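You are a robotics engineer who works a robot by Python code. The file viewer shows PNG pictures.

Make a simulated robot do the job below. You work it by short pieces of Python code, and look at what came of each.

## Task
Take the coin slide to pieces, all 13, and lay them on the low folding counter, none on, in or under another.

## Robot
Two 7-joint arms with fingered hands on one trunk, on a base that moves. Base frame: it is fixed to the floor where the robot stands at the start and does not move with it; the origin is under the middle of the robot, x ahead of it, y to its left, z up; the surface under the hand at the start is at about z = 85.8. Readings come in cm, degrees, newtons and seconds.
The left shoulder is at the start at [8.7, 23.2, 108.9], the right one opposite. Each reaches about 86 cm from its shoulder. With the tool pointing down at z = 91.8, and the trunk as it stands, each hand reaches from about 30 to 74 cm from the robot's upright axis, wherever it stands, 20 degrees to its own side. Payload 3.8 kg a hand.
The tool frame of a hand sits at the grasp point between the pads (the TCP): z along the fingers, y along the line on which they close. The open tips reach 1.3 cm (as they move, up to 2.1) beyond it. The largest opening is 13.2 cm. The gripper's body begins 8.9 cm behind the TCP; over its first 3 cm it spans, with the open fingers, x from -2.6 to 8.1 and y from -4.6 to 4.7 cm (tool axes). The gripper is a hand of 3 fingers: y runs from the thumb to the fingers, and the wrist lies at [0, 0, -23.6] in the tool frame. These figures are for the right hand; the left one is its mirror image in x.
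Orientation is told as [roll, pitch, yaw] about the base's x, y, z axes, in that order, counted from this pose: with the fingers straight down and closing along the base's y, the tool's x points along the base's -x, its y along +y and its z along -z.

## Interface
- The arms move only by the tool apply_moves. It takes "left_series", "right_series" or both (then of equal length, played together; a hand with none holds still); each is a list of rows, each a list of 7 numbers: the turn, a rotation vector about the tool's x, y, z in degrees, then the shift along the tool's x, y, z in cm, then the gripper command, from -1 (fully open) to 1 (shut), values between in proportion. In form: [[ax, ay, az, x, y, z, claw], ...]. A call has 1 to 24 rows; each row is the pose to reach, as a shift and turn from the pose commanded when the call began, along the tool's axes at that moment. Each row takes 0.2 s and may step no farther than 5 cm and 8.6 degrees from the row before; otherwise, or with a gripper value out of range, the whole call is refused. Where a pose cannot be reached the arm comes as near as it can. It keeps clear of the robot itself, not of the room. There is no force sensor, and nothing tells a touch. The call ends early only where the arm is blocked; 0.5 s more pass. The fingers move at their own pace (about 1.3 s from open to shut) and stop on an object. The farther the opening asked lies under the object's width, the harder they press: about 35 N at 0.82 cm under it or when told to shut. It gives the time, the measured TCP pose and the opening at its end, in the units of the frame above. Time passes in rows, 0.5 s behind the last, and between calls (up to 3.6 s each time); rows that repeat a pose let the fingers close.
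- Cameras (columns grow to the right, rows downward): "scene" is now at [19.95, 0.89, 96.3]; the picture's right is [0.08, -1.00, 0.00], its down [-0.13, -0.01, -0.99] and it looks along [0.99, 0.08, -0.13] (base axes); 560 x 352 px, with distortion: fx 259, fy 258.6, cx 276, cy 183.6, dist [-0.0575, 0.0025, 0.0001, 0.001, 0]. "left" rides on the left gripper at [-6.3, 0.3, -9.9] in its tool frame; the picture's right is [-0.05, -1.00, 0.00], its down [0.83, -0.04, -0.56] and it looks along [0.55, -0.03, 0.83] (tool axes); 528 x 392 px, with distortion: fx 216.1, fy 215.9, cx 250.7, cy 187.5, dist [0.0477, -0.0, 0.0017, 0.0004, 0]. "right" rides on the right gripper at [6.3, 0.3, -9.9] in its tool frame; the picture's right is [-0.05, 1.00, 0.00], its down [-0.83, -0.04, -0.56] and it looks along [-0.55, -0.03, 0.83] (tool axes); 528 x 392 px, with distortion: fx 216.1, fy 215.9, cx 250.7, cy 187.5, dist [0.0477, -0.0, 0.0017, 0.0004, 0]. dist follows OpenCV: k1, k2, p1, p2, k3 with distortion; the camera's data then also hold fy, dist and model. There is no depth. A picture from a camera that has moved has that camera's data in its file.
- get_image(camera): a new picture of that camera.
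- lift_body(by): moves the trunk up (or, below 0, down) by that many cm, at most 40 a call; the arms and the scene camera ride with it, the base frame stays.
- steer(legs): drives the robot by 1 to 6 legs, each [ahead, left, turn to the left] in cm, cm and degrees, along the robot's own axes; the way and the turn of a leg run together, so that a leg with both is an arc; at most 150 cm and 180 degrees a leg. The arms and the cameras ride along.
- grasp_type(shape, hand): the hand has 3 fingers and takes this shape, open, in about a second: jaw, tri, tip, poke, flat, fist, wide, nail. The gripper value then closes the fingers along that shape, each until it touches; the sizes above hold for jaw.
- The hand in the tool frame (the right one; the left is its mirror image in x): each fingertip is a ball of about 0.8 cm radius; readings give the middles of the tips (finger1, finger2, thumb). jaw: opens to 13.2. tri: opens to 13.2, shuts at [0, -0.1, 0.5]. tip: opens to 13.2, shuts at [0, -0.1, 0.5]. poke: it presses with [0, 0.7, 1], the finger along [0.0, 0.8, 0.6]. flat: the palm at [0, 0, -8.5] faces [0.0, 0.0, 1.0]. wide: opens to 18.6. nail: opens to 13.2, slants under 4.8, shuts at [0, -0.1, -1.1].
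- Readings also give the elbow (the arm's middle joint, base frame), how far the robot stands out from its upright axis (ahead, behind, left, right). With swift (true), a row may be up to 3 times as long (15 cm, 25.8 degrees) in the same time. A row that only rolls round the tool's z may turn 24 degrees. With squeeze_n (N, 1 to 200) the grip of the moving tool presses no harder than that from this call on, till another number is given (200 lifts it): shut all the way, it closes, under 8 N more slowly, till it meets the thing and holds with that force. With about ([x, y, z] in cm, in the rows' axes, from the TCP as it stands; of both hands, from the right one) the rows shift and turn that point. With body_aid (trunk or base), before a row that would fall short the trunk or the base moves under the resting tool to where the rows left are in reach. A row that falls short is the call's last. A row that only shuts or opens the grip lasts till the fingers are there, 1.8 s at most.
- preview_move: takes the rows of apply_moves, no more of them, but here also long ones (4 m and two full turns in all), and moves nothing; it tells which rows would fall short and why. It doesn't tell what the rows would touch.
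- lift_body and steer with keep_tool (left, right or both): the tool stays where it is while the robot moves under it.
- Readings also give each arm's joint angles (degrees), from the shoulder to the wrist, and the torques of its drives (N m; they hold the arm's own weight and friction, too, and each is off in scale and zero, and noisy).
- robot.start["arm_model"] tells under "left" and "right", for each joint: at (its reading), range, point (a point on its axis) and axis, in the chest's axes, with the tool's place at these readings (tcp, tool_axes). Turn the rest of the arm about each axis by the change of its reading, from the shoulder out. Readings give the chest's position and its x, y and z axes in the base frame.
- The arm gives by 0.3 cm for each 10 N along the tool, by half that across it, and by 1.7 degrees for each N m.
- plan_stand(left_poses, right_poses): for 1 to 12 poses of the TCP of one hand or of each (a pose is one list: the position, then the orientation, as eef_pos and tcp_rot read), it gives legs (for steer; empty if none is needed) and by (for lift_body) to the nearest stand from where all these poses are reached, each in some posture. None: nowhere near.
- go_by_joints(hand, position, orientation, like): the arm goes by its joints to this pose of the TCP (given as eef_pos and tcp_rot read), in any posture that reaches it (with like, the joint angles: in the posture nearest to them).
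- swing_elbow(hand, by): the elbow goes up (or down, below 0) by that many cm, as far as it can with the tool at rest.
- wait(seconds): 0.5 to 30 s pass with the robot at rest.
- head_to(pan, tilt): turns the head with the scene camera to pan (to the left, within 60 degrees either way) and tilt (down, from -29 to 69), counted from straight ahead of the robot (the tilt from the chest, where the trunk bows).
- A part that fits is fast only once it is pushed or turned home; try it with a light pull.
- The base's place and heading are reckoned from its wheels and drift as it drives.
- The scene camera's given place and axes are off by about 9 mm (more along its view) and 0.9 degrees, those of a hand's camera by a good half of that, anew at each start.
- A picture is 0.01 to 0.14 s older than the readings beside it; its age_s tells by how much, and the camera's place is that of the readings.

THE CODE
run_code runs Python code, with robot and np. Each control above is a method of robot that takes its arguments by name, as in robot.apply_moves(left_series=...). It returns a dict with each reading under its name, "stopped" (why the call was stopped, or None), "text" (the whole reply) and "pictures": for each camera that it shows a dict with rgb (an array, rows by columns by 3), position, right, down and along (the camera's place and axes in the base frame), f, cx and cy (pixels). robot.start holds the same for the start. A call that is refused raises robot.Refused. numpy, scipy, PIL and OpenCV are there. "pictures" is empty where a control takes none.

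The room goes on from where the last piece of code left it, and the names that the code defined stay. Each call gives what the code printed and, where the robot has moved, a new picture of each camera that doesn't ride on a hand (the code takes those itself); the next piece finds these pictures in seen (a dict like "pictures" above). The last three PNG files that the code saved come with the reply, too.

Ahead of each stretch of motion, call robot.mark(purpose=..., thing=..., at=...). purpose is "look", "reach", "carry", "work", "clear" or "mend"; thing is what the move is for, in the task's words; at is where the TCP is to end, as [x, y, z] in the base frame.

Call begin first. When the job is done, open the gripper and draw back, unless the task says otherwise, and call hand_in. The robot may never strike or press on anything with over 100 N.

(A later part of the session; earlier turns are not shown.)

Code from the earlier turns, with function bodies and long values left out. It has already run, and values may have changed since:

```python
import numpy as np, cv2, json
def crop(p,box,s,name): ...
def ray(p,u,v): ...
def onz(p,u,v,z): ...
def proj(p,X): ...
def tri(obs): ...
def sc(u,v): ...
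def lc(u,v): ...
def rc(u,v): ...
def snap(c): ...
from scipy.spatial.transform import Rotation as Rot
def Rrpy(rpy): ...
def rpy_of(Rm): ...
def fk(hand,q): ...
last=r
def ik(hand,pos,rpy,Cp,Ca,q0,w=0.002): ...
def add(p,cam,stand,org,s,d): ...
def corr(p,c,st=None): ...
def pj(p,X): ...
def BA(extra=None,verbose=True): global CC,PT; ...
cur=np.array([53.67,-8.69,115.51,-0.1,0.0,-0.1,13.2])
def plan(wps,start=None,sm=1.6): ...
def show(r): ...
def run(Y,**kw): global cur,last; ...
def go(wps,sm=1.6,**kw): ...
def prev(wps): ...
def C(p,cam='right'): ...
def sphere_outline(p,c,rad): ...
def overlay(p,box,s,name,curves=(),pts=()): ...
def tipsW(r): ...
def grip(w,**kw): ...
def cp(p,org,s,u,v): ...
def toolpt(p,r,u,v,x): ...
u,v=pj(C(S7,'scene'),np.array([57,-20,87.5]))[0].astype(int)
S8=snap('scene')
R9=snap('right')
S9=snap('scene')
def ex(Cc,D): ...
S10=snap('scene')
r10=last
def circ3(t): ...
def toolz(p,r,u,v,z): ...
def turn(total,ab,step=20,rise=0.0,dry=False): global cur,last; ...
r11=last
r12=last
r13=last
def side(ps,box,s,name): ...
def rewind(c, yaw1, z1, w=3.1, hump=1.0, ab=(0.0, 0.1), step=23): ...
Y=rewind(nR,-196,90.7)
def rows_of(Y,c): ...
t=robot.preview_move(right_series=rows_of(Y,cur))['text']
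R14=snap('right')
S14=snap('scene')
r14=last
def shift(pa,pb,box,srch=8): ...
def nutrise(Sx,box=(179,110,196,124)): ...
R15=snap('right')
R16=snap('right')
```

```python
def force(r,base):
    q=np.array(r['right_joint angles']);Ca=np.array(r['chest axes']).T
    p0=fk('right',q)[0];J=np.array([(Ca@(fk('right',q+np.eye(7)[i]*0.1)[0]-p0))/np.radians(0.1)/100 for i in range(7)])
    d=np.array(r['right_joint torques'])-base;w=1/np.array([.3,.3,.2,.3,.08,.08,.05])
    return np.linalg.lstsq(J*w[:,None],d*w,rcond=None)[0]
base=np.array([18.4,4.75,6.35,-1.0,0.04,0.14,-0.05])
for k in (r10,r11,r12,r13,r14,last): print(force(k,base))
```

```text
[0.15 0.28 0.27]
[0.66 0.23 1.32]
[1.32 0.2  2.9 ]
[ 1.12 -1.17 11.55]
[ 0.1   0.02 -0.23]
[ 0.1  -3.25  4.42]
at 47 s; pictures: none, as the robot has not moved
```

```python
def stroke(c,z,y0=-196,tot=330,box=(179,110,196,124),rise=0.3):
    global Rg,Re,Se,So
    grip(3.1)
    run(rewind(c,y0,z),swift=True)
    b=np.array(last['right_joint torques']);So=snap('scene');nutrise(So,box)
    grip(0,squeeze_n=12);cc=circ3(last['right_fingertips']);print(cc);Rg=snap('right')
    turn(tot,0.5*(cc[0]+[0.1,0.08]),23,rise)
    Re=snap('right');Se=snap('scene')
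    F=force(last,0.5*(b+BASE));print('FORCE',F,'slip',shift(Rg,Re,(248,170,272,195)));return F
BASE=base
for i in range(2):
    F=stroke(np.array([66.6,3.0]),90.8+0.11*i)
    if F[2]<2: break
side([Rg,Re],(200,120,320,230),6,'a.png');side([S9,So,Se],(165,100,215,145),10,'c.png')
```

```text
t 47.9 cmd [ 66.7    3.08  90.98   0.     0.   134.     3.1 ] meas [66.47, 3.12, 90.95] [0.1, -0.3, 134.2] w 3.09 stop None
   tips [[1.17, 2.29, 0.53], [-1.12, 2.3, 0.47], [0.02, -2.38, 0.43]] q [92.4, 30.8, -75.4, 69.4, 88.6, -85.5, -166.9] tq [18.55, 4.95, 6.48, -1.35, 0.09, 0.12, -0.05] elb [47.98, -20.33, 116.77] chest [11.76, 7.27, 117.74]
t 51.7 cmd [  66.63    3.1    90.8     0.      0.   -196.      3.1 ] meas [66.61, 3.21, 90.98] [-0.2, 0.1, 163.8] w 3.12 stop None
   tips [[1.17, 2.29, 0.53], [-1.12, 2.3, 0.47], [0.02, -2.38, 0.43]] q [90.2, 30.2, -71.8, 69.7, 85.3, -87.5, 163.6] tq [18.92, 5.3, 6.41, -0.86, 0.03, 0.07, -0.06] elb [48.18, -20.38, 115.95] chest [11.76, 7.27, 117.74]
nut [-1.25 -1.62  0.9 ] device [-0.25 -0.25  0.99] [-0.12  0.25  0.95] rise cm 0.2
t 52.8 cmd [  66.63    3.1    90.8     0.      0.   -196.      0.  ] meas [66.61, 3.22, 91.0] [-0.2, 0.0, 164.1] w 1.84 stop None
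   tips [[1.15, 1.74, 0.48], [-1.22, 1.59, 0.47], [0.02, -1.87, 0.38]] q [90.2, 30.2, -71.8, 69.8, 85.3, -87.5, 163.4] tq [18.68, 4.86, 6.42, -1.35, -0.03, 0.05, -0.05] elb [48.18, -20.38, 115.95] chest [11.77, 7.28, 117.73]
(array([0.06, 0.1 ]), np.float64(1.9685239196081323))
t 56.5 cmd [ 66.69   3.11  91.1    0.     0.   134.     0.  ] meas [66.57, 3.14, 91.06] [0.1, -0.1, 134.3] w 1.72 stop None
   tips [[1.17, 1.7, 0.48], [-1.17, 1.5, 0.51], [0.02, -1.87, 0.38]] q [92.1, 30.6, -74.7, 69.5, 88.1, -85.8, -166.8] tq [19.94, 7.05, 7.15, -1.64, -0.37, -0.36, -0.03] elb [48.02, -20.05, 117.08] chest [11.79, 7.29, 117.73]
FORCE [ 0.43 -2.61  3.82] slip [-0.25 -0.88  0.99]
t 57.6 cmd [ 66.69   3.11  91.1    0.     0.   134.     3.1 ] meas [66.5, 3.21, 91.21] [0.0, -0.2, 133.9] w 3.1 stop None
   tips [[1.21, 2.29, 0.49], [-1.26, 2.33, 0.45], [-0.02, -2.47, 0.42]] q [92.2, 30.7, -74.6, 69.5, 88.1, -86.0, -166.6] tq [19.06, 4.51, 6.37, -1.26, 0.05, 0.18, -0.03] elb [48.11, -20.37, 117.12] chest [11.76, 7.27, 117.74]
t 61.2 cmd [  66.63    3.1    90.91    0.      0.   -196.      3.1 ] meas [66.46, 3.15, 90.9] [0.1, -0.1, 164.0] w 3.07 stop None
   tips [[1.23, 2.33, 0.54], [-1.19, 2.45, 0.47], [-0.02, -2.47, 0.42]] q [91.0, 30.3, -72.8, 69.6, 86.3, -87.2, 163.5] tq [18.84, 5.41, 6.3, -1.03, 0.02, 0.1, -0.06] elb [48.19, -20.24, 116.33] chest [11.79, 7.26, 117.7]
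nut [-1.12 -2.75  0.9 ] device [-0.38 -0.75  0.99] [-0.12 -0.25  0.96] rise cm 0.29
t 62.3 cmd [  66.63    3.1    90.91    0.      0.   -196.      0.  ] meas [66.47, 3.2, 90.9] [0.1, -0.2, 164.1] w 1.79 stop None
   tips [[1.13, 1.71, 0.46], [-1.23, 1.57, 0.4], [-0.08, -1.89, 0.4]] q [91.0, 30.3, -72.8, 69.6, 86.3, -87.2, 163.3] tq [18.79, 5.29, 6.21, -1.68, -0.06, -0.15, -0.05] elb [48.19, -20.24, 116.33] chest [11.81, 7.29, 117.7]
(array([0.04, 0.07]), np.float64(1.9658526410617094))
t 66.0 cmd [ 66.68   3.11  91.21   0.     0.   134.     0.  ] meas [66.47, 3.26, 91.05] [0.0, -0.3, 134.1] w 1.78 stop None
   tips [[1.13, 1.71, 0.46], [-1.23, 1.57, 0.4], [0.04, -1.77, 0.36]] q [92.8, 30.8, -76.0, 69.5, 89.1, -85.2, -166.6] tq [21.3, 6.25, 8.32, -1.78, -0.13, -0.04, -0.1] elb [48.23, -20.34, 117.46] chest [11.8, 7.28, 117.73]
FORCE [ 0.31 -0.84  6.19] slip [ 0.75 -1.12  0.99]
at 66 s; pictures: scene, a.png, c.png
```

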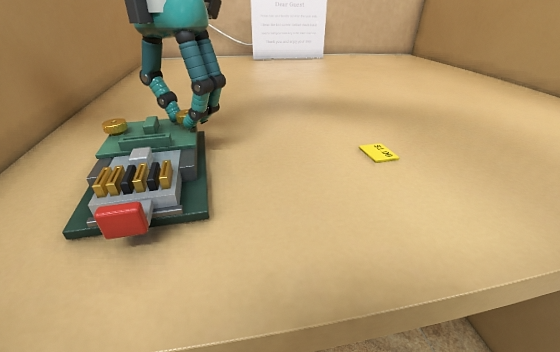

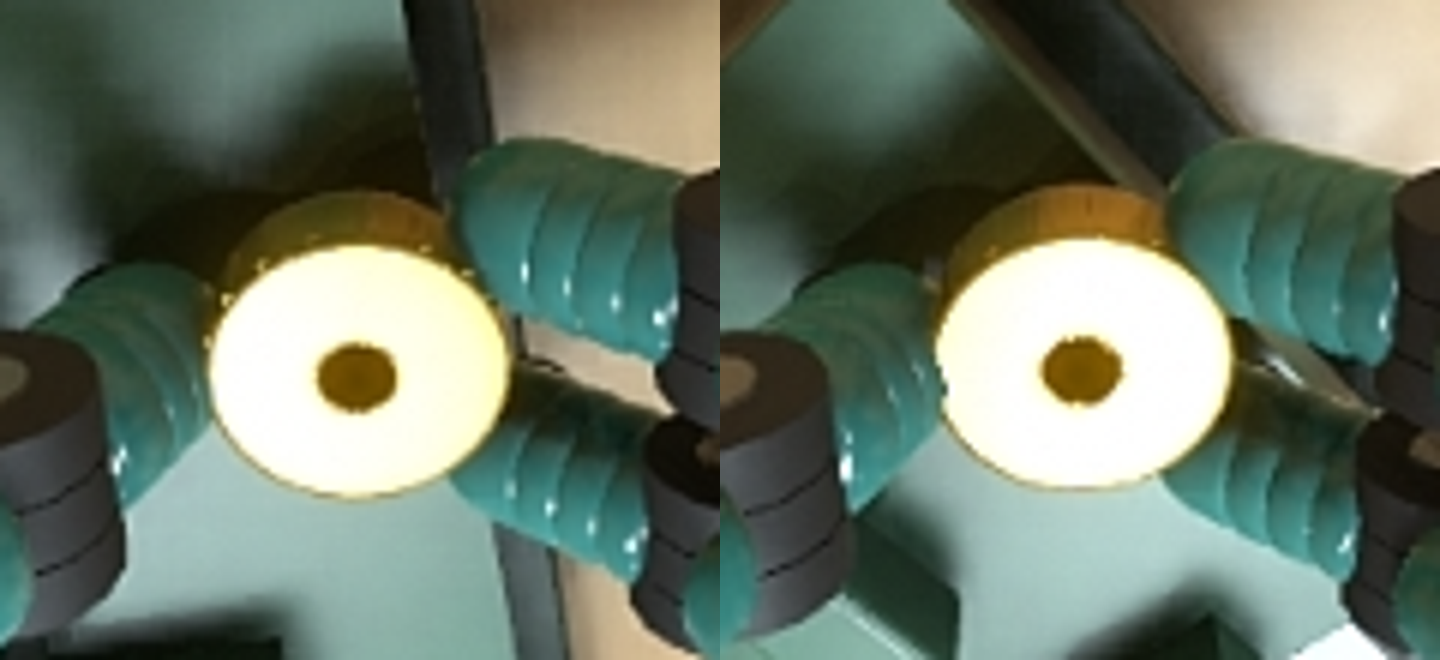

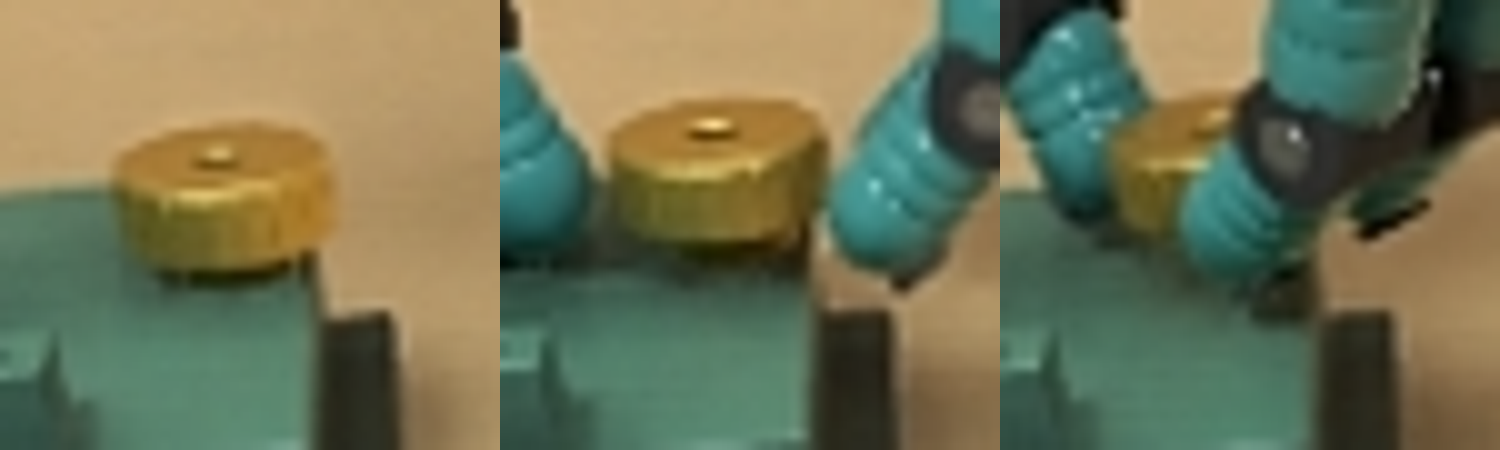

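```python
_show=show
def show(r): pass
ns=4
for i in range(3):
    F=stroke(np.array([66.6,3.0]),90.6+0.095*ns,box=(179,108,196,122));ns+=1;_show(last)
    if F[2]<2: break
print(ns)
side([Rg,Re],(200,120,320,230),6,'a.png');side([S9,So,Se],(165,100,215,145),10,'c.png')
```

```text
nut [-1.12 -2.88  0.91] device [-0.25 -0.12  0.99] [-0.12  0.25  0.96] rise cm 0.39
(array([0.04, 0.13]), np.float64(1.972630141536183))
FORCE [ 0.2  -0.31  1.06] slip [ 0.88 -0.25  0.99]
t 75.6 cmd [ 66.69   3.1   91.28   0.     0.   134.     0.  ] meas [66.6, 3.15, 91.27] [-0.2, -0.2, 134.4] w 1.85 stop None
   tips [[1.17, 1.75, 0.53], [-1.23, 1.64, 0.51], [-0.01, -1.84, 0.33]] q [93.0, 31.1, -75.9, 69.6, 89.4, -85.1, -167.0] tq [18.69, 5.5, 6.66, -1.34, 0.03, 0.13, -0.01] elb [48.35, -20.31, 117.37] chest [11.76, 7.26, 117.73]
5
at 76 s; pictures: scene, a.png, c.png
```

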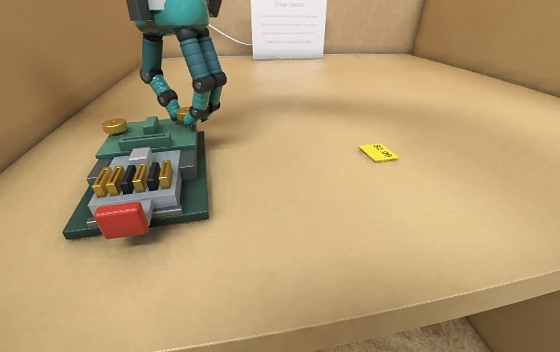

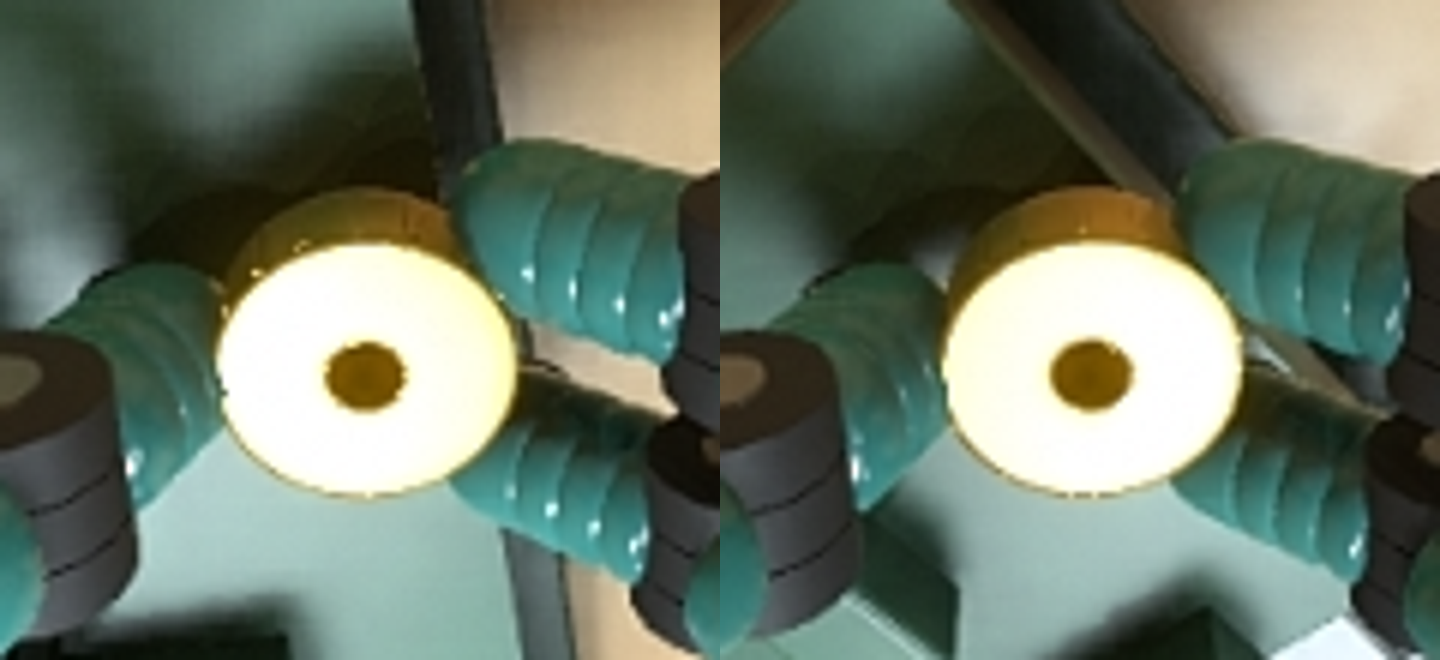

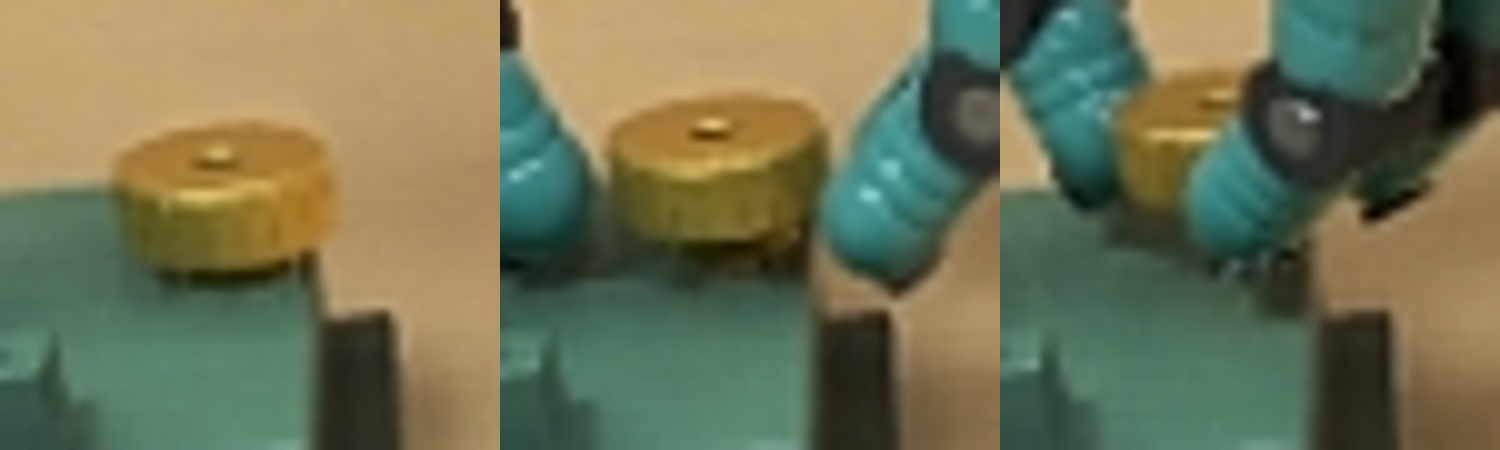

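```python
show=_show
print(tri([cp(C(S8,'scene'),(u-50,v-50),8,260,432),cp(C(R9),(0,0),2,994,353)]),tri([cp(C(S8,'scene'),(u-50,v-50),8,398,550),cp(C(R9),(0,0),2,943,425)]))
robot.mark(purpose="carry",thing="right thumb nut",at=[64,-6.5,87.1])
go([(None,None,91.9,0,0,None,0,0.35)],sm=0.5)
F=force(last,BASE);print(F)
R17=snap('right');S17=snap('scene')
side([Re,R17],(200,120,320,230),6,'a.png');side([S9,Se,S17],(165,95,215,145),10,'c.png')
```

```text
(array([ 59.11, -18.93,  86.16]), [array([0., 0.]), array([-0., -0.])]) (array([ 54.75, -18.5 ,  86.22]), [array([ 0.2, -0.2]), array([-0.5, -0.2])])
t 76.7 cmd [ 66.69   3.1   91.9    0.     0.   134.     0.  ] meas [66.64, 3.23, 91.98] [-0.2, -0.3, 134.0] w 1.85 stop None
   tips [[1.17, 1.75, 0.53], [-1.23, 1.64, 0.51], [-0.01, -1.84, 0.33]] q [93.4, 31.3, -75.6, 69.8, 89.6, -85.6, -166.7] tq [19.5, 5.46, 6.98, -1.66, 0.16, 0.07, -0.06] elb [48.33, -20.55, 117.63] chest [11.77, 7.26, 117.73]
[-0.3  -0.36  2.5 ]
at 77 s; pictures: scene, a.png, c.png
```

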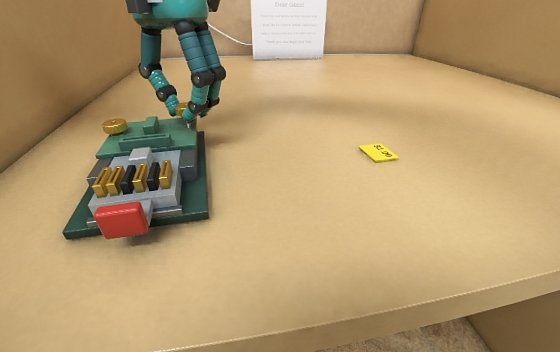

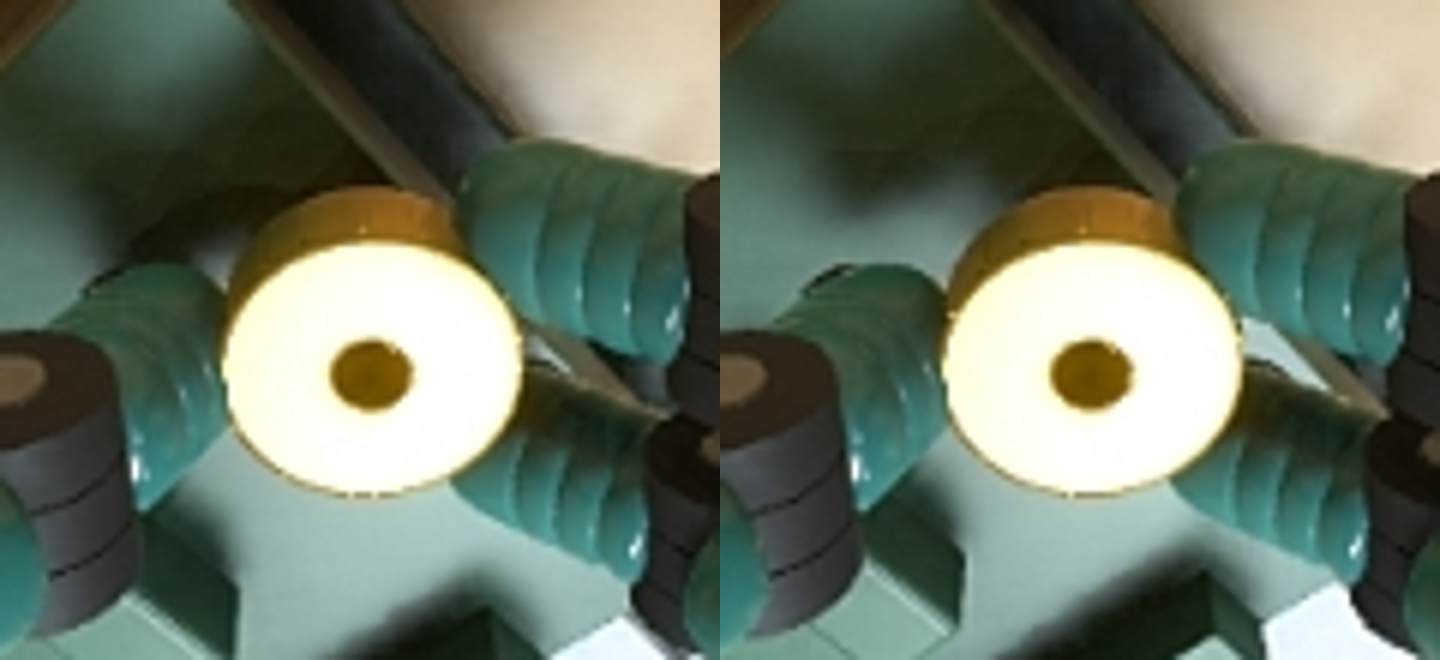

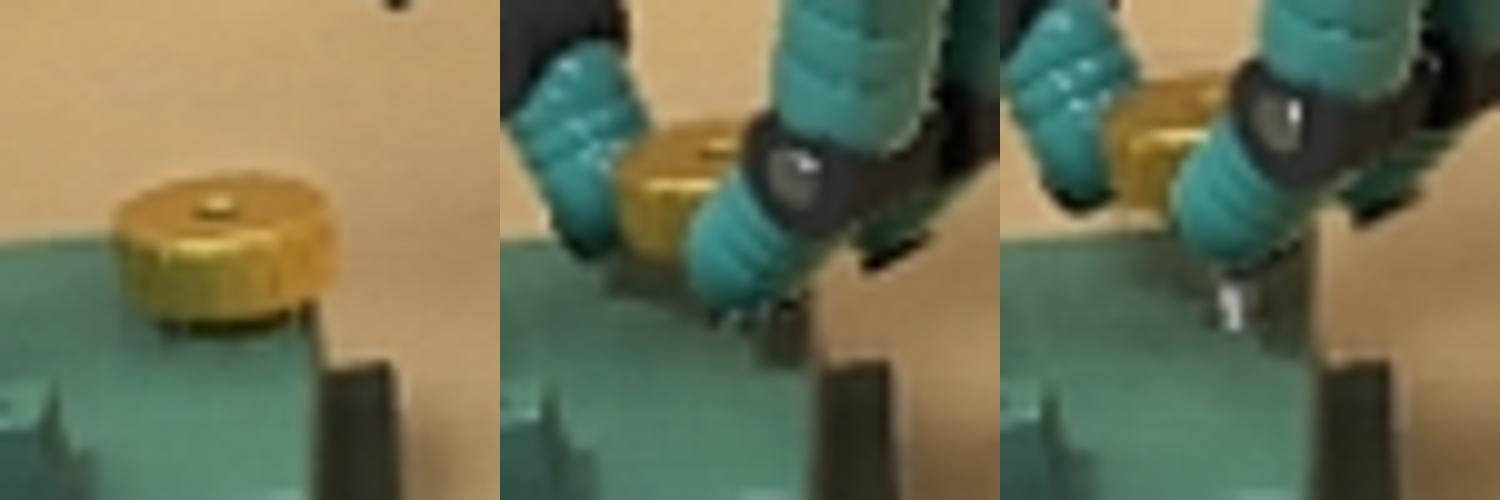

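```python
go([(None,None,93.3,0,0,128,0,1.5,16),(65,-3.5,93,0,0,50,0,3,16),(64,-6.5,89.5,0,0,-15,0,3,16),(64,-6.5,87.25,0,0,-25,0,1.0,16)],swift=True)
print(force(last,np.array(last['right_joint torques'])))
robot.mark(purpose="clear",thing="right thumb nut",at=[64,-6.5,91])
grip(3.3)
nL=np.array([67.64,11.82])
robot.mark(purpose="reach",thing="left thumb nut",at=[67.64,11.82,90.65])
W=[(64,-6.5,89.5,0,0,-27,3.3,2,16),(64.6,-4,94.5,0,0,-70,3.3,3.5,16),(67.3,10,94.8,0,0,-180,3.2,3.5,16),(67.67,11.92,93,0,0,-196,3.2,2,16)]
t=robot.preview_move(right_series=rows_of(plan(W),cur))['text'];print(t);assert 'every row' in t
go(W,swift=True)
R18=snap('right');S18=snap('scene');r18=last
overlay(R18,(130,60,400,260),5,'a.png',pts=pj(C(R18),np.array(list(PT.values()))))
```

```text
t 79.8 cmd [ 64.    -6.5   87.25   0.     0.   -25.     0.  ] meas [63.94, -6.47, 87.28] [0.0, -0.1, -24.7] w 1.85 stop None
   tips [[1.17, 1.75, 0.53], [-1.23, 1.64, 0.51], [-0.01, -1.84, 0.33]] q [85.3, 46.3, -77.4, 85.8, 86.6, -80.4, -8.0] tq [17.49, 5.35, 7.0, -1.38, 0.08, 0.19, -0.08] elb [45.36, -29.36, 115.8] chest [11.77, 7.27, 117.73]
[0. 0. 0.]
t 81.0 cmd [ 64.    -6.5   87.25   0.     0.   -25.     3.3 ] meas [63.94, -6.48, 87.31] [0.0, -0.1, -24.6] w 3.13 stop None
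   tips [[1.22, 2.44, 0.52], [-1.15, 2.4, 0.51], [0.06, -2.61, 0.45]] q [85.3, 46.4, -77.4, 85.9, 86.6, -80.4, -8.1] tq [17.44, 5.47, 6.81, -1.08, 0.11, 0.15, -0.04] elb [45.78, -29.75, 115.91] chest [11.77, 7.27, 117.73]
every row is in reach
right fingertips at the last pose, as now bent (base frame): [[68.0, 9.3, 92.6], [65.7, 10.0, 92.6], [68.3, 14.5, 92.6]]
t 84.2 cmd [  67.67   11.92   93.      0.      0.   -196.      3.2 ] meas [67.56, 11.92, 93.0] [0.1, -0.4, 163.9] w 3.07 stop None
   tips [[1.22, 2.44, 0.52], [-1.14, 2.46, 0.55], [-0.03, -2.55, 0.56]] q [98.9, 14.5, -75.3, 49.0, 90.3, -87.4, 160.4] tq [18.9, 5.28, 5.13, -1.14, 0.02, 0.16, -0.02] elb [48.02, -10.32, 118.24] chest [11.74, 7.27, 117.75]
at 84 s; pictures: scene, a.png
```

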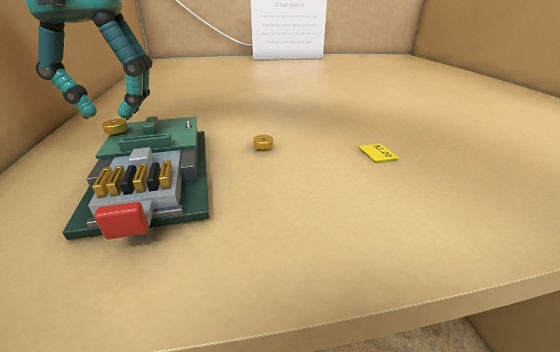

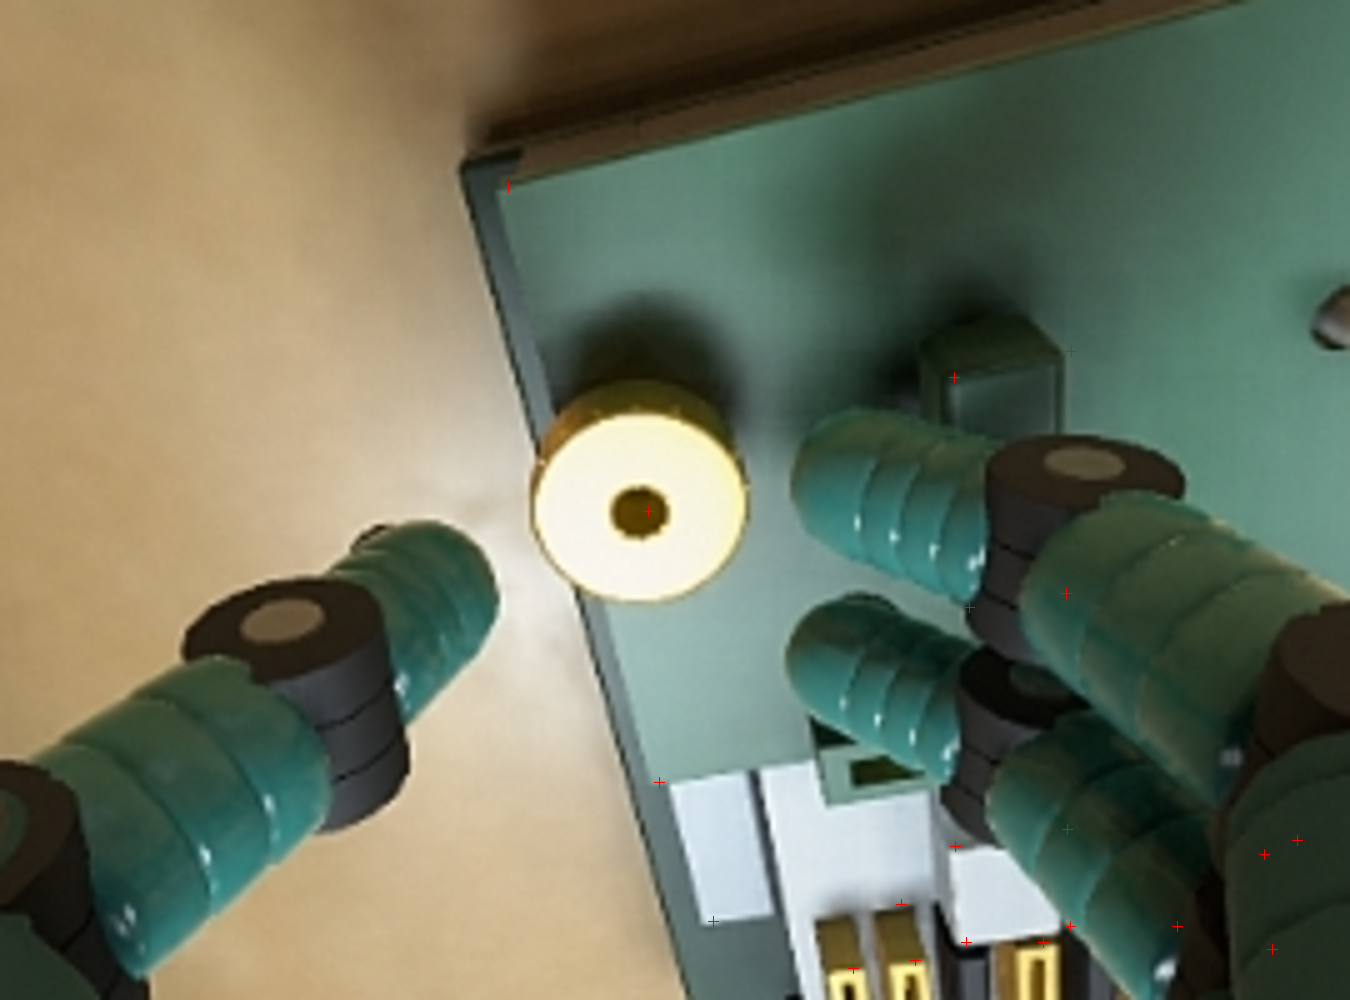

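```python
t=toolz(C(R18),r18,*cp(0,(130,60),5,640,512)[1:],93-90.87);print(t)
t=t-np.array([0.2,0.05,0]);nL=(cur[:3]+Rrpy(cur[3:6])@t)[:2];print(nL)
p=np.r_[nL,90.62]-Rrpy([0,0,-196])@np.array([0,0.15,0])
go([(p[0],p[1],92,0,0,-196,2.85,1.2),(*p,0,0,-196,2.85,1.0)],sm=1)
BL=np.array(last['right_joint torques'])
grip(0,squeeze_n=12);cc=circ3(last['right_fingertips']);print(cc);Rg=snap('right')
robot.mark(purpose="work",thing="left thumb nut",at=[*nL,91.2])
turn(330,0.5*(cc[0]+[0.05,0.12]),23,0.1,dry=True)
crop(Rg,(170,80,370,250),6,'a.png')
```

```text
[-0.05  0.01  2.13]
[67.44 12.02]
t 85.3 cmd [  67.48   12.17   90.62    0.      0.   -196.      2.85] meas [67.28, 12.22, 90.78] [0.0, -0.3, 164.0] w 2.77 stop None
   tips [[1.16, 2.19, 0.56], [-1.13, 2.21, 0.5], [-0.01, -2.44, 0.38]] q [97.8, 13.6, -77.6, 48.6, 90.7, -84.8, 160.4] tq [17.71, 4.47, 4.43, -2.17, -0.06, 0.14, -0.12] elb [47.66, -10.22, 117.26] chest [11.74, 7.27, 117.73]
t 86.3 cmd [  67.48   12.17   90.62    0.      0.   -196.      0.  ] meas [67.28, 12.18, 90.76] [-0.2, -0.1, 164.0] w 1.92 stop None
   tips [[1.23, 1.89, 0.56], [-1.25, 1.47, 0.5], [-0.05, -1.77, 0.4]] q [97.7, 14.0, -77.6, 49.4, 90.6, -84.5, 160.7] tq [17.97, 5.18, 4.7, -1.91, -0.08, 0.09, -0.03] elb [47.8, -10.47, 117.21] chest [11.77, 7.28, 117.72]
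(array([0.24, 0.18]), np.float64(1.9730616534662024))
every row is in reach
right fingertips at the last pose, as now bent (base frame): [[66.9, 10.1, 90.3], [65.6, 12.1, 90.3], [68.8, 13.5, 90.4]]
at 86 s; pictures: scene, a.png
```

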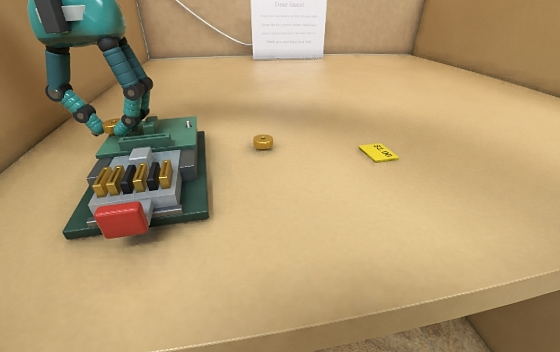

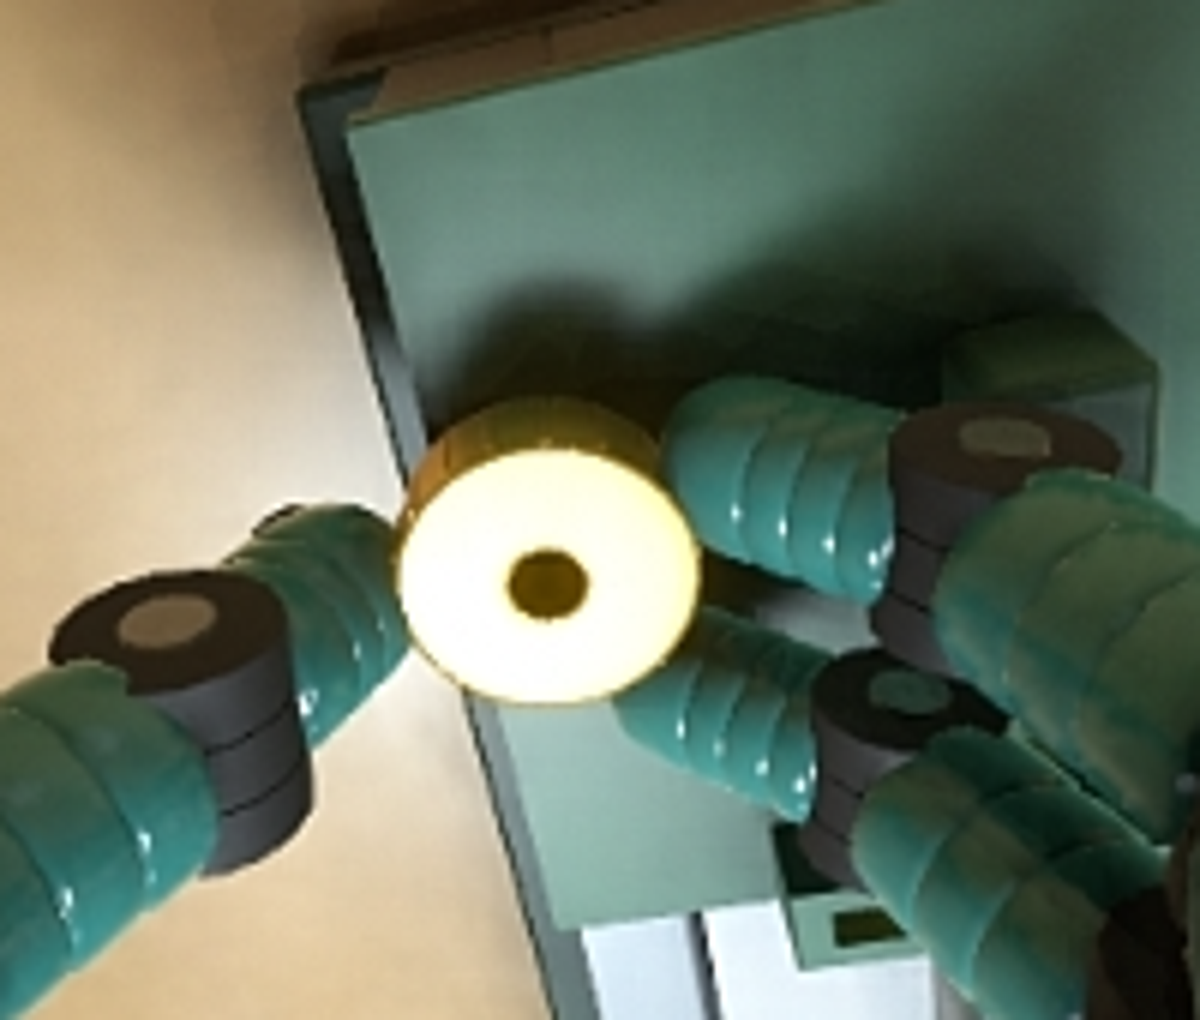

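```python
def show(r): pass
turn(330,(0.28,0.2),23,0.1);_show(last)
nL=np.array([67.68,11.9]);boxL=(106,118,124,131)
def strokeL(z,rise):
    global Rg,Re,Se,So
    grip(2.9)
    run(rewind(nL,-196,z,w=2.9,hump=1.1,ab=(0,0.15)),swift=True)
    b=np.array(last['right_joint torques']);So=snap('scene');nutrise(So,boxL)
    grip(0,squeeze_n=12);cc=circ3(last['right_fingertips']);print(cc);Rg=snap('right')
    turn(330,0.5*(cc[0]+[0.05,0.14]),23,rise)
    Re=snap('right');Se=snap('scene')
    F=force(last,b);print('FORCE',F,'slip',shift(Rg,Re,(248,170,272,195)));_show(last);return F
for i in range(1,4): strokeL(90.6+0.095*i,0.1)
side([Rg,Re],(200,120,320,230),6,'a.png');side([S9,So,Se],(90,105,140,150),10,'c.png')
```

```text
t 90.0 cmd [ 67.65  12.24  90.72   0.     0.   134.     0.  ] meas [67.49, 12.31, 90.79] [-0.3, 0.0, 134.1] w 1.84 stop None
   tips [[1.23, 1.89, 0.56], [-1.14, 1.4, 0.49], [-0.05, -1.77, 0.4]] q [96.8, 13.4, -75.9, 48.5, 88.8, -85.2, -169.7] tq [18.75, 6.56, 4.57, -1.98, -0.34, -0.04, 0.0] elb [47.32, -10.22, 116.77] chest [11.71, 7.38, 117.74]
nut [-2.5   0.    0.78] device [0.   0.25 0.99] [0.25 0.12 0.96] rise cm 0.04
(array([0.08, 0.2 ]), np.float64(2.0297524397091053))
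FORCE [-0.28 -2.11 -0.84] slip [ 0.   -0.38  0.99]
t 99.3 cmd [ 67.81  12.03  90.79   0.     0.   134.     0.  ] meas [67.56, 12.1, 90.81] [-0.1, -0.1, 134.1] w 1.78 stop None
   tips [[1.26, 1.78, 0.52], [-1.18, 1.6, 0.54], [-0.05, -1.83, 0.43]] q [97.1, 13.5, -76.0, 48.1, 89.1, -85.2, -170.2] tq [18.05, 6.12, 4.47, -1.88, -0.13, -0.38, -0.03] elb [47.89, -10.19, 117.08] chest [11.76, 7.38, 117.7]
nut [-2.   -1.    0.83] device [0.   0.25 0.99] [0.25 0.12 0.96] rise cm 0.18
(array([-0.04,  0.08]), np.float64(2.049063653115497))
FORCE [-0.34  0.5   0.11] slip [ 0.62 -0.62  0.99]
t 108.5 cmd [ 67.77  12.02  90.89   0.     0.   134.     0.  ] meas [67.63, 12.15, 91.03] [0.0, 0.0, 134.2] w 1.71 stop None
   tips [[1.23, 1.7, 0.6], [-1.25, 1.73, 0.48], [0.01, -1.86, 0.4]] q [97.9, 13.5, -77.6, 48.0, 90.7, -84.8, -170.3] tq [18.65, 4.56, 5.13, -1.61, 0.13, 0.09, -0.02] elb [47.83, -9.97, 117.32] chest [11.83, 7.32, 117.64]
nut [-2.75 -2.12  0.73] device [-0.12 -0.25  0.99] [ 0.12 -0.38  0.96] rise cm 0.27
(array([0.  , 0.14]), np.float64(1.9409243793518651))
FORCE [-0.3  -0.39  1.44] slip [0.38 0.   0.99]
t 117.7 cmd [ 67.79  12.02  90.98   0.     0.   134.     0.  ] meas [67.65, 11.99, 91.15] [-0.2, 0.0, 134.0] w 1.87 stop None
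   tips [[1.14, 1.73, 0.43], [-1.19, 1.55, 0.5], [0.04, -1.8, 0.39]] q [98.1, 13.9, -78.0, 48.5, 91.1, -84.4, -169.9] tq [20.03, 5.07, 5.78, -2.32, 0.03, 0.02, -0.15] elb [47.76, -10.4, 117.41] chest [11.81, 7.32, 117.64]
at 118 s; pictures: scene, a.png, c.png
```

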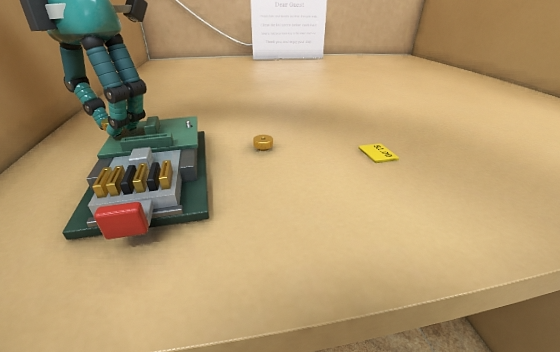

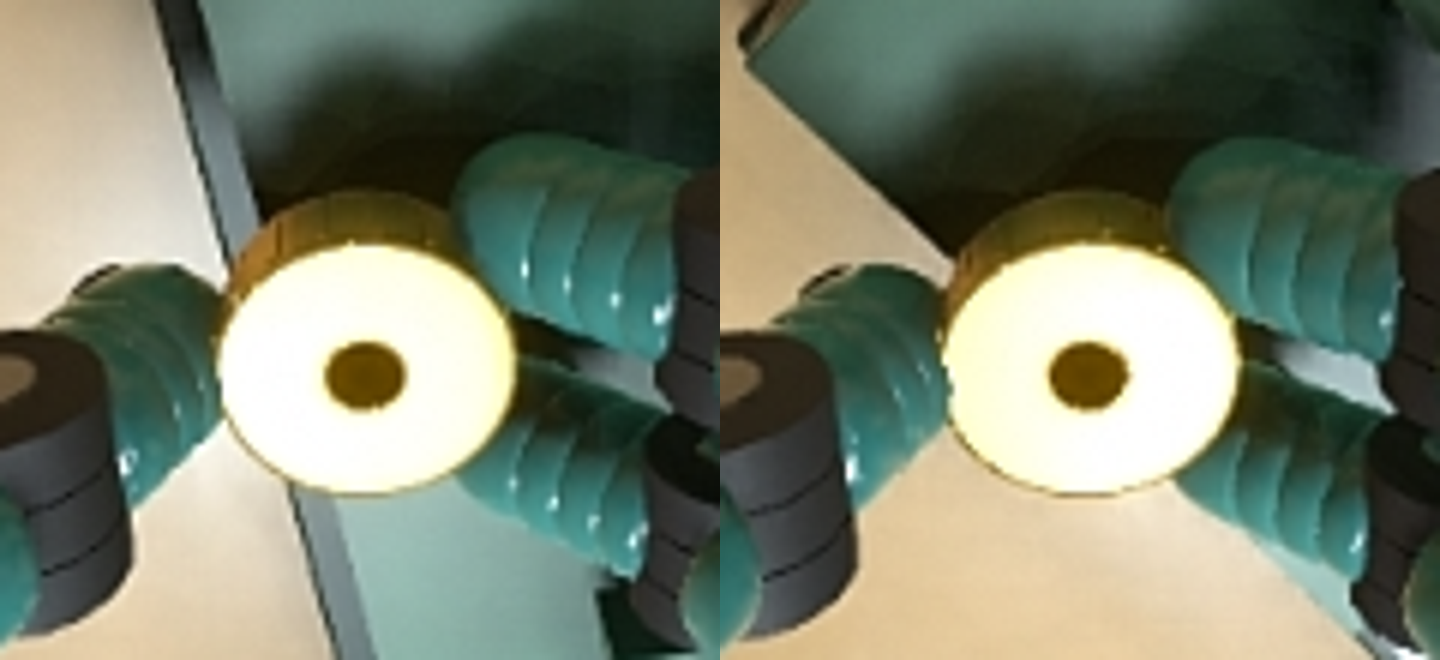

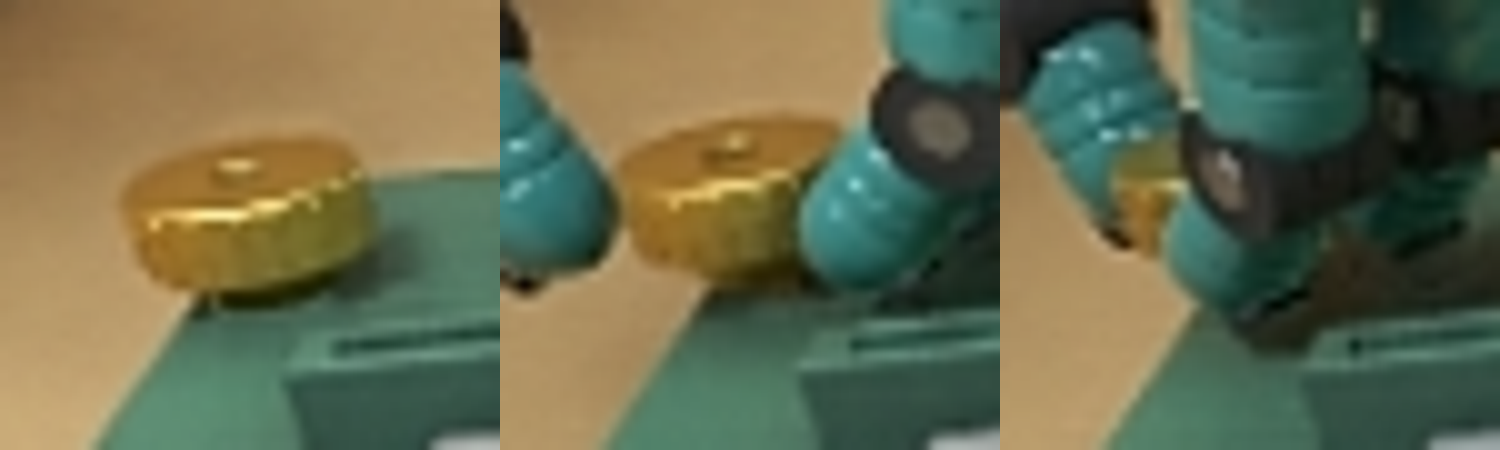

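```python
F=strokeL(90.95,0.4)
side([Rg,Re],(200,120,320,230),6,'a.png');side([S9,So,Se],(90,105,140,150),10,'c.png')
```

```text
nut [-2.   -2.    0.81] device [0.12 0.88 0.99] [0.38 0.5  0.95] rise cm 0.41
(array([-0.06,  0.21]), np.float64(1.9180653921711481))
FORCE [-0.86  0.13  0.77] slip [0.5  0.25 0.99]
t 127.3 cmd [ 67.8   12.    91.35   0.     0.   134.     0.  ] meas [67.73, 11.98, 91.41] [-0.1, 0.0, 134.3] w 1.87 stop None
   tips [[1.13, 1.71, 0.55], [-1.28, 1.69, 0.52], [-0.04, -1.71, 0.37]] q [98.0, 13.9, -77.0, 48.3, 90.4, -85.3, -170.2] tq [19.79, 4.83, 5.41, -1.91, 0.15, 0.01, -0.09] elb [47.66, -10.36, 117.41] chest [11.63, 7.26, 117.59]
at 127 s; pictures: scene, a.png, c.png
```

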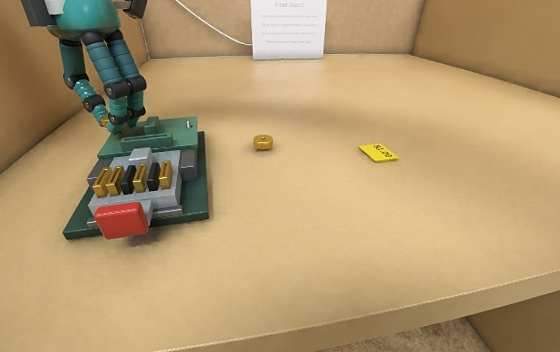

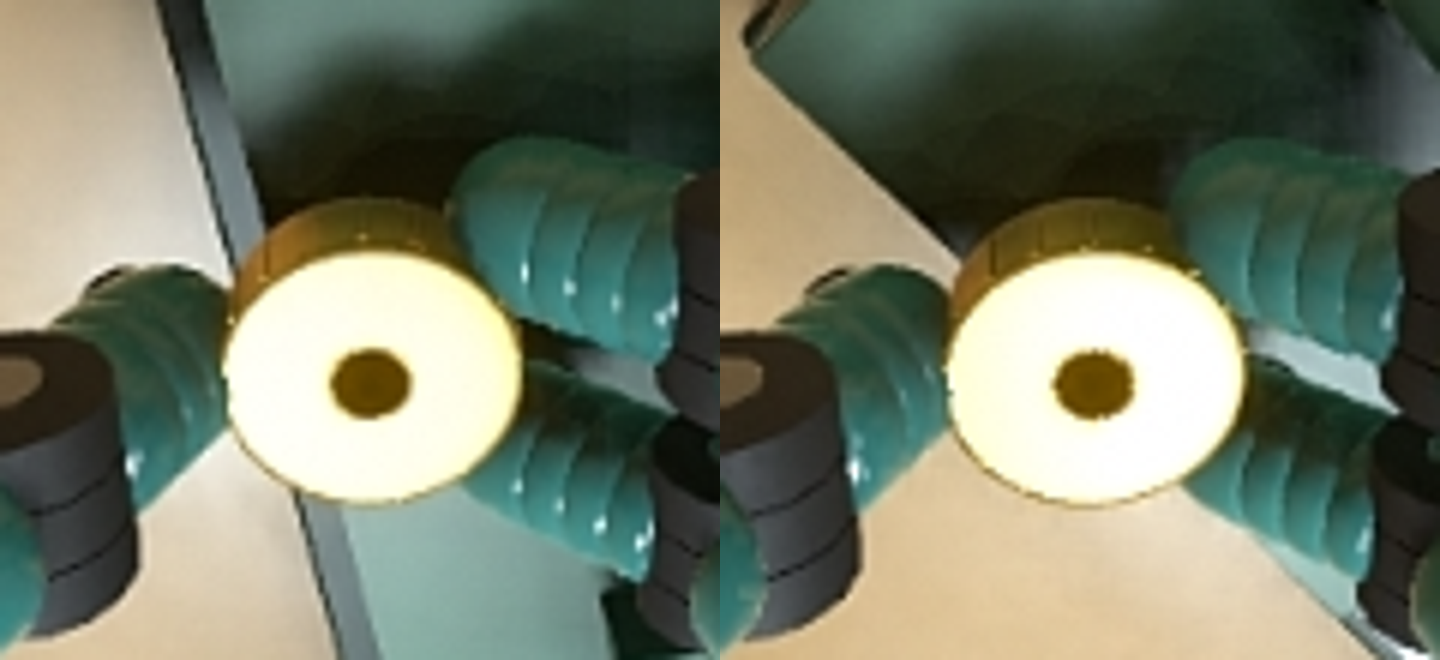

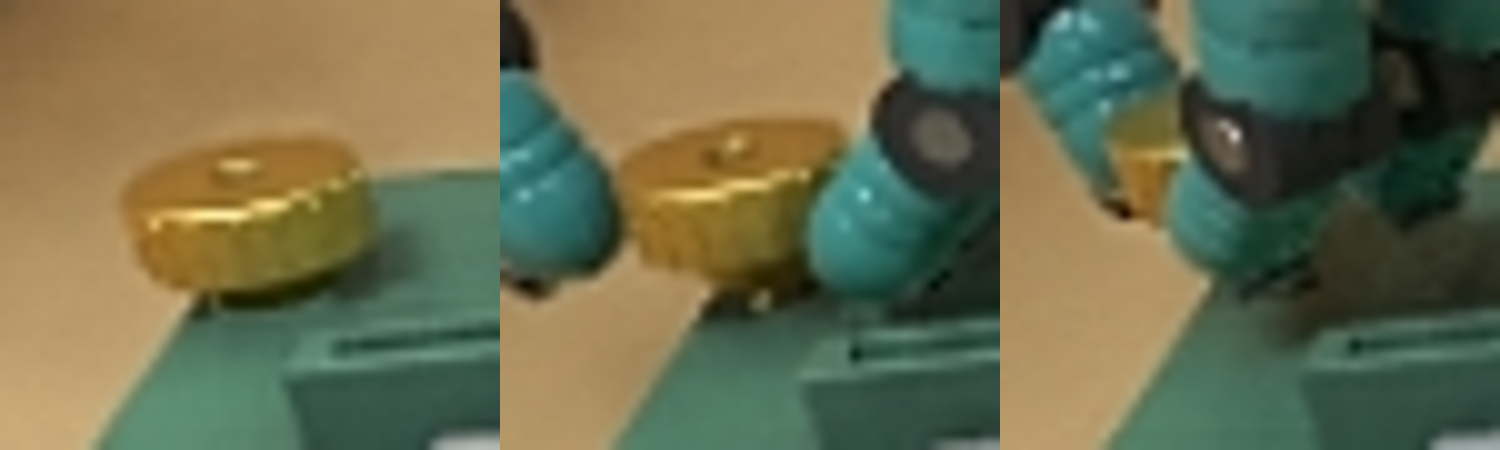

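```python
show=_show
robot.mark(purpose="carry",thing="left thumb nut",at=[70,-6.5,87.2])
go([(None,None,92.3,0,0,134,0,0.7,10),(None,None,94,0,0,126,0,1.7,10),(69.5,-3,93.8,0,0,25,0,3.2,14),(70,-6.5,89.5,0,0,-3,0,3,14),(70,-6.5,87.2,0,0,-6.3,0,1.0,14)],swift=True)
robot.mark(purpose="clear",thing="left thumb nut",at=[70,-6.5,91])
grip(3.3)
robot.mark(purpose="reach",thing="cover",at=[66.3,7.5,90.65])
go([(70,-6.5,89.5,0,0,-6.3,3.3,2),(69.5,-4,94,0,0,-6.3,3.0,3.5),(66.5,6.5,94.8,0,0,-6.3,2.6,3.5),(66.3,7.5,93.3,0,0,-6.3,2.6,2)])
R19=snap('right');S19=snap('scene');r19=last
overlay(R19,(130,20,400,260),5,'a.png',pts=pj(C(R19),np.array(list(PT.values()))))
```

```text
t 130.8 cmd [70.  -6.5 87.2  0.   0.  -6.3  0. ] meas [69.89, -6.31, 87.26] [0.0, 0.0, -6.0] w 1.87 stop None
   tips [[1.13, 1.71, 0.55], [-1.28, 1.69, 0.52], [-0.04, -1.71, 0.37]] q [88.4, 38.3, -79.3, 65.1, 90.2, -80.0, -39.2] tq [18.96, 6.17, 6.09, -1.12, 0.04, 0.16, -0.03] elb [47.06, -25.04, 115.91] chest [11.62, 7.26, 117.6]
t 132.0 cmd [70.  -6.5 87.2  0.   0.  -6.3  3.3] meas [69.89, -6.31, 87.28] [0.0, 0.0, -5.9] w 3.19 stop None
   tips [[1.2, 2.41, 0.51], [-1.17, 2.38, 0.57], [0.03, -2.55, 0.39]] q [88.4, 38.3, -79.2, 65.1, 90.2, -80.0, -39.2] tq [19.08, 5.58, 5.98, -1.74, 0.09, 0.1, -0.04] elb [47.06, -25.04, 115.91] chest [11.62, 7.26, 117.6]
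t 134.2 cmd [66.3  7.5 93.3  0.   0.  -6.3  2.6] meas [66.26, 7.51, 93.37] [-0.1, 0.1, -5.9] w 2.83 stop None
   tips [[1.23, 2.07, 0.56], [-1.22, 2.14, 0.45], [0.0, -2.16, 0.33]] q [98.2, 25.4, -78.6, 64.5, 93.3, -85.3, -25.1] tq [18.45, 5.55, 6.17, -1.73, 0.05, 0.21, -0.02] elb [48.39, -16.56, 119.3] chest [11.78, 7.28, 117.68]
at 134 s; pictures: scene, a.png
```

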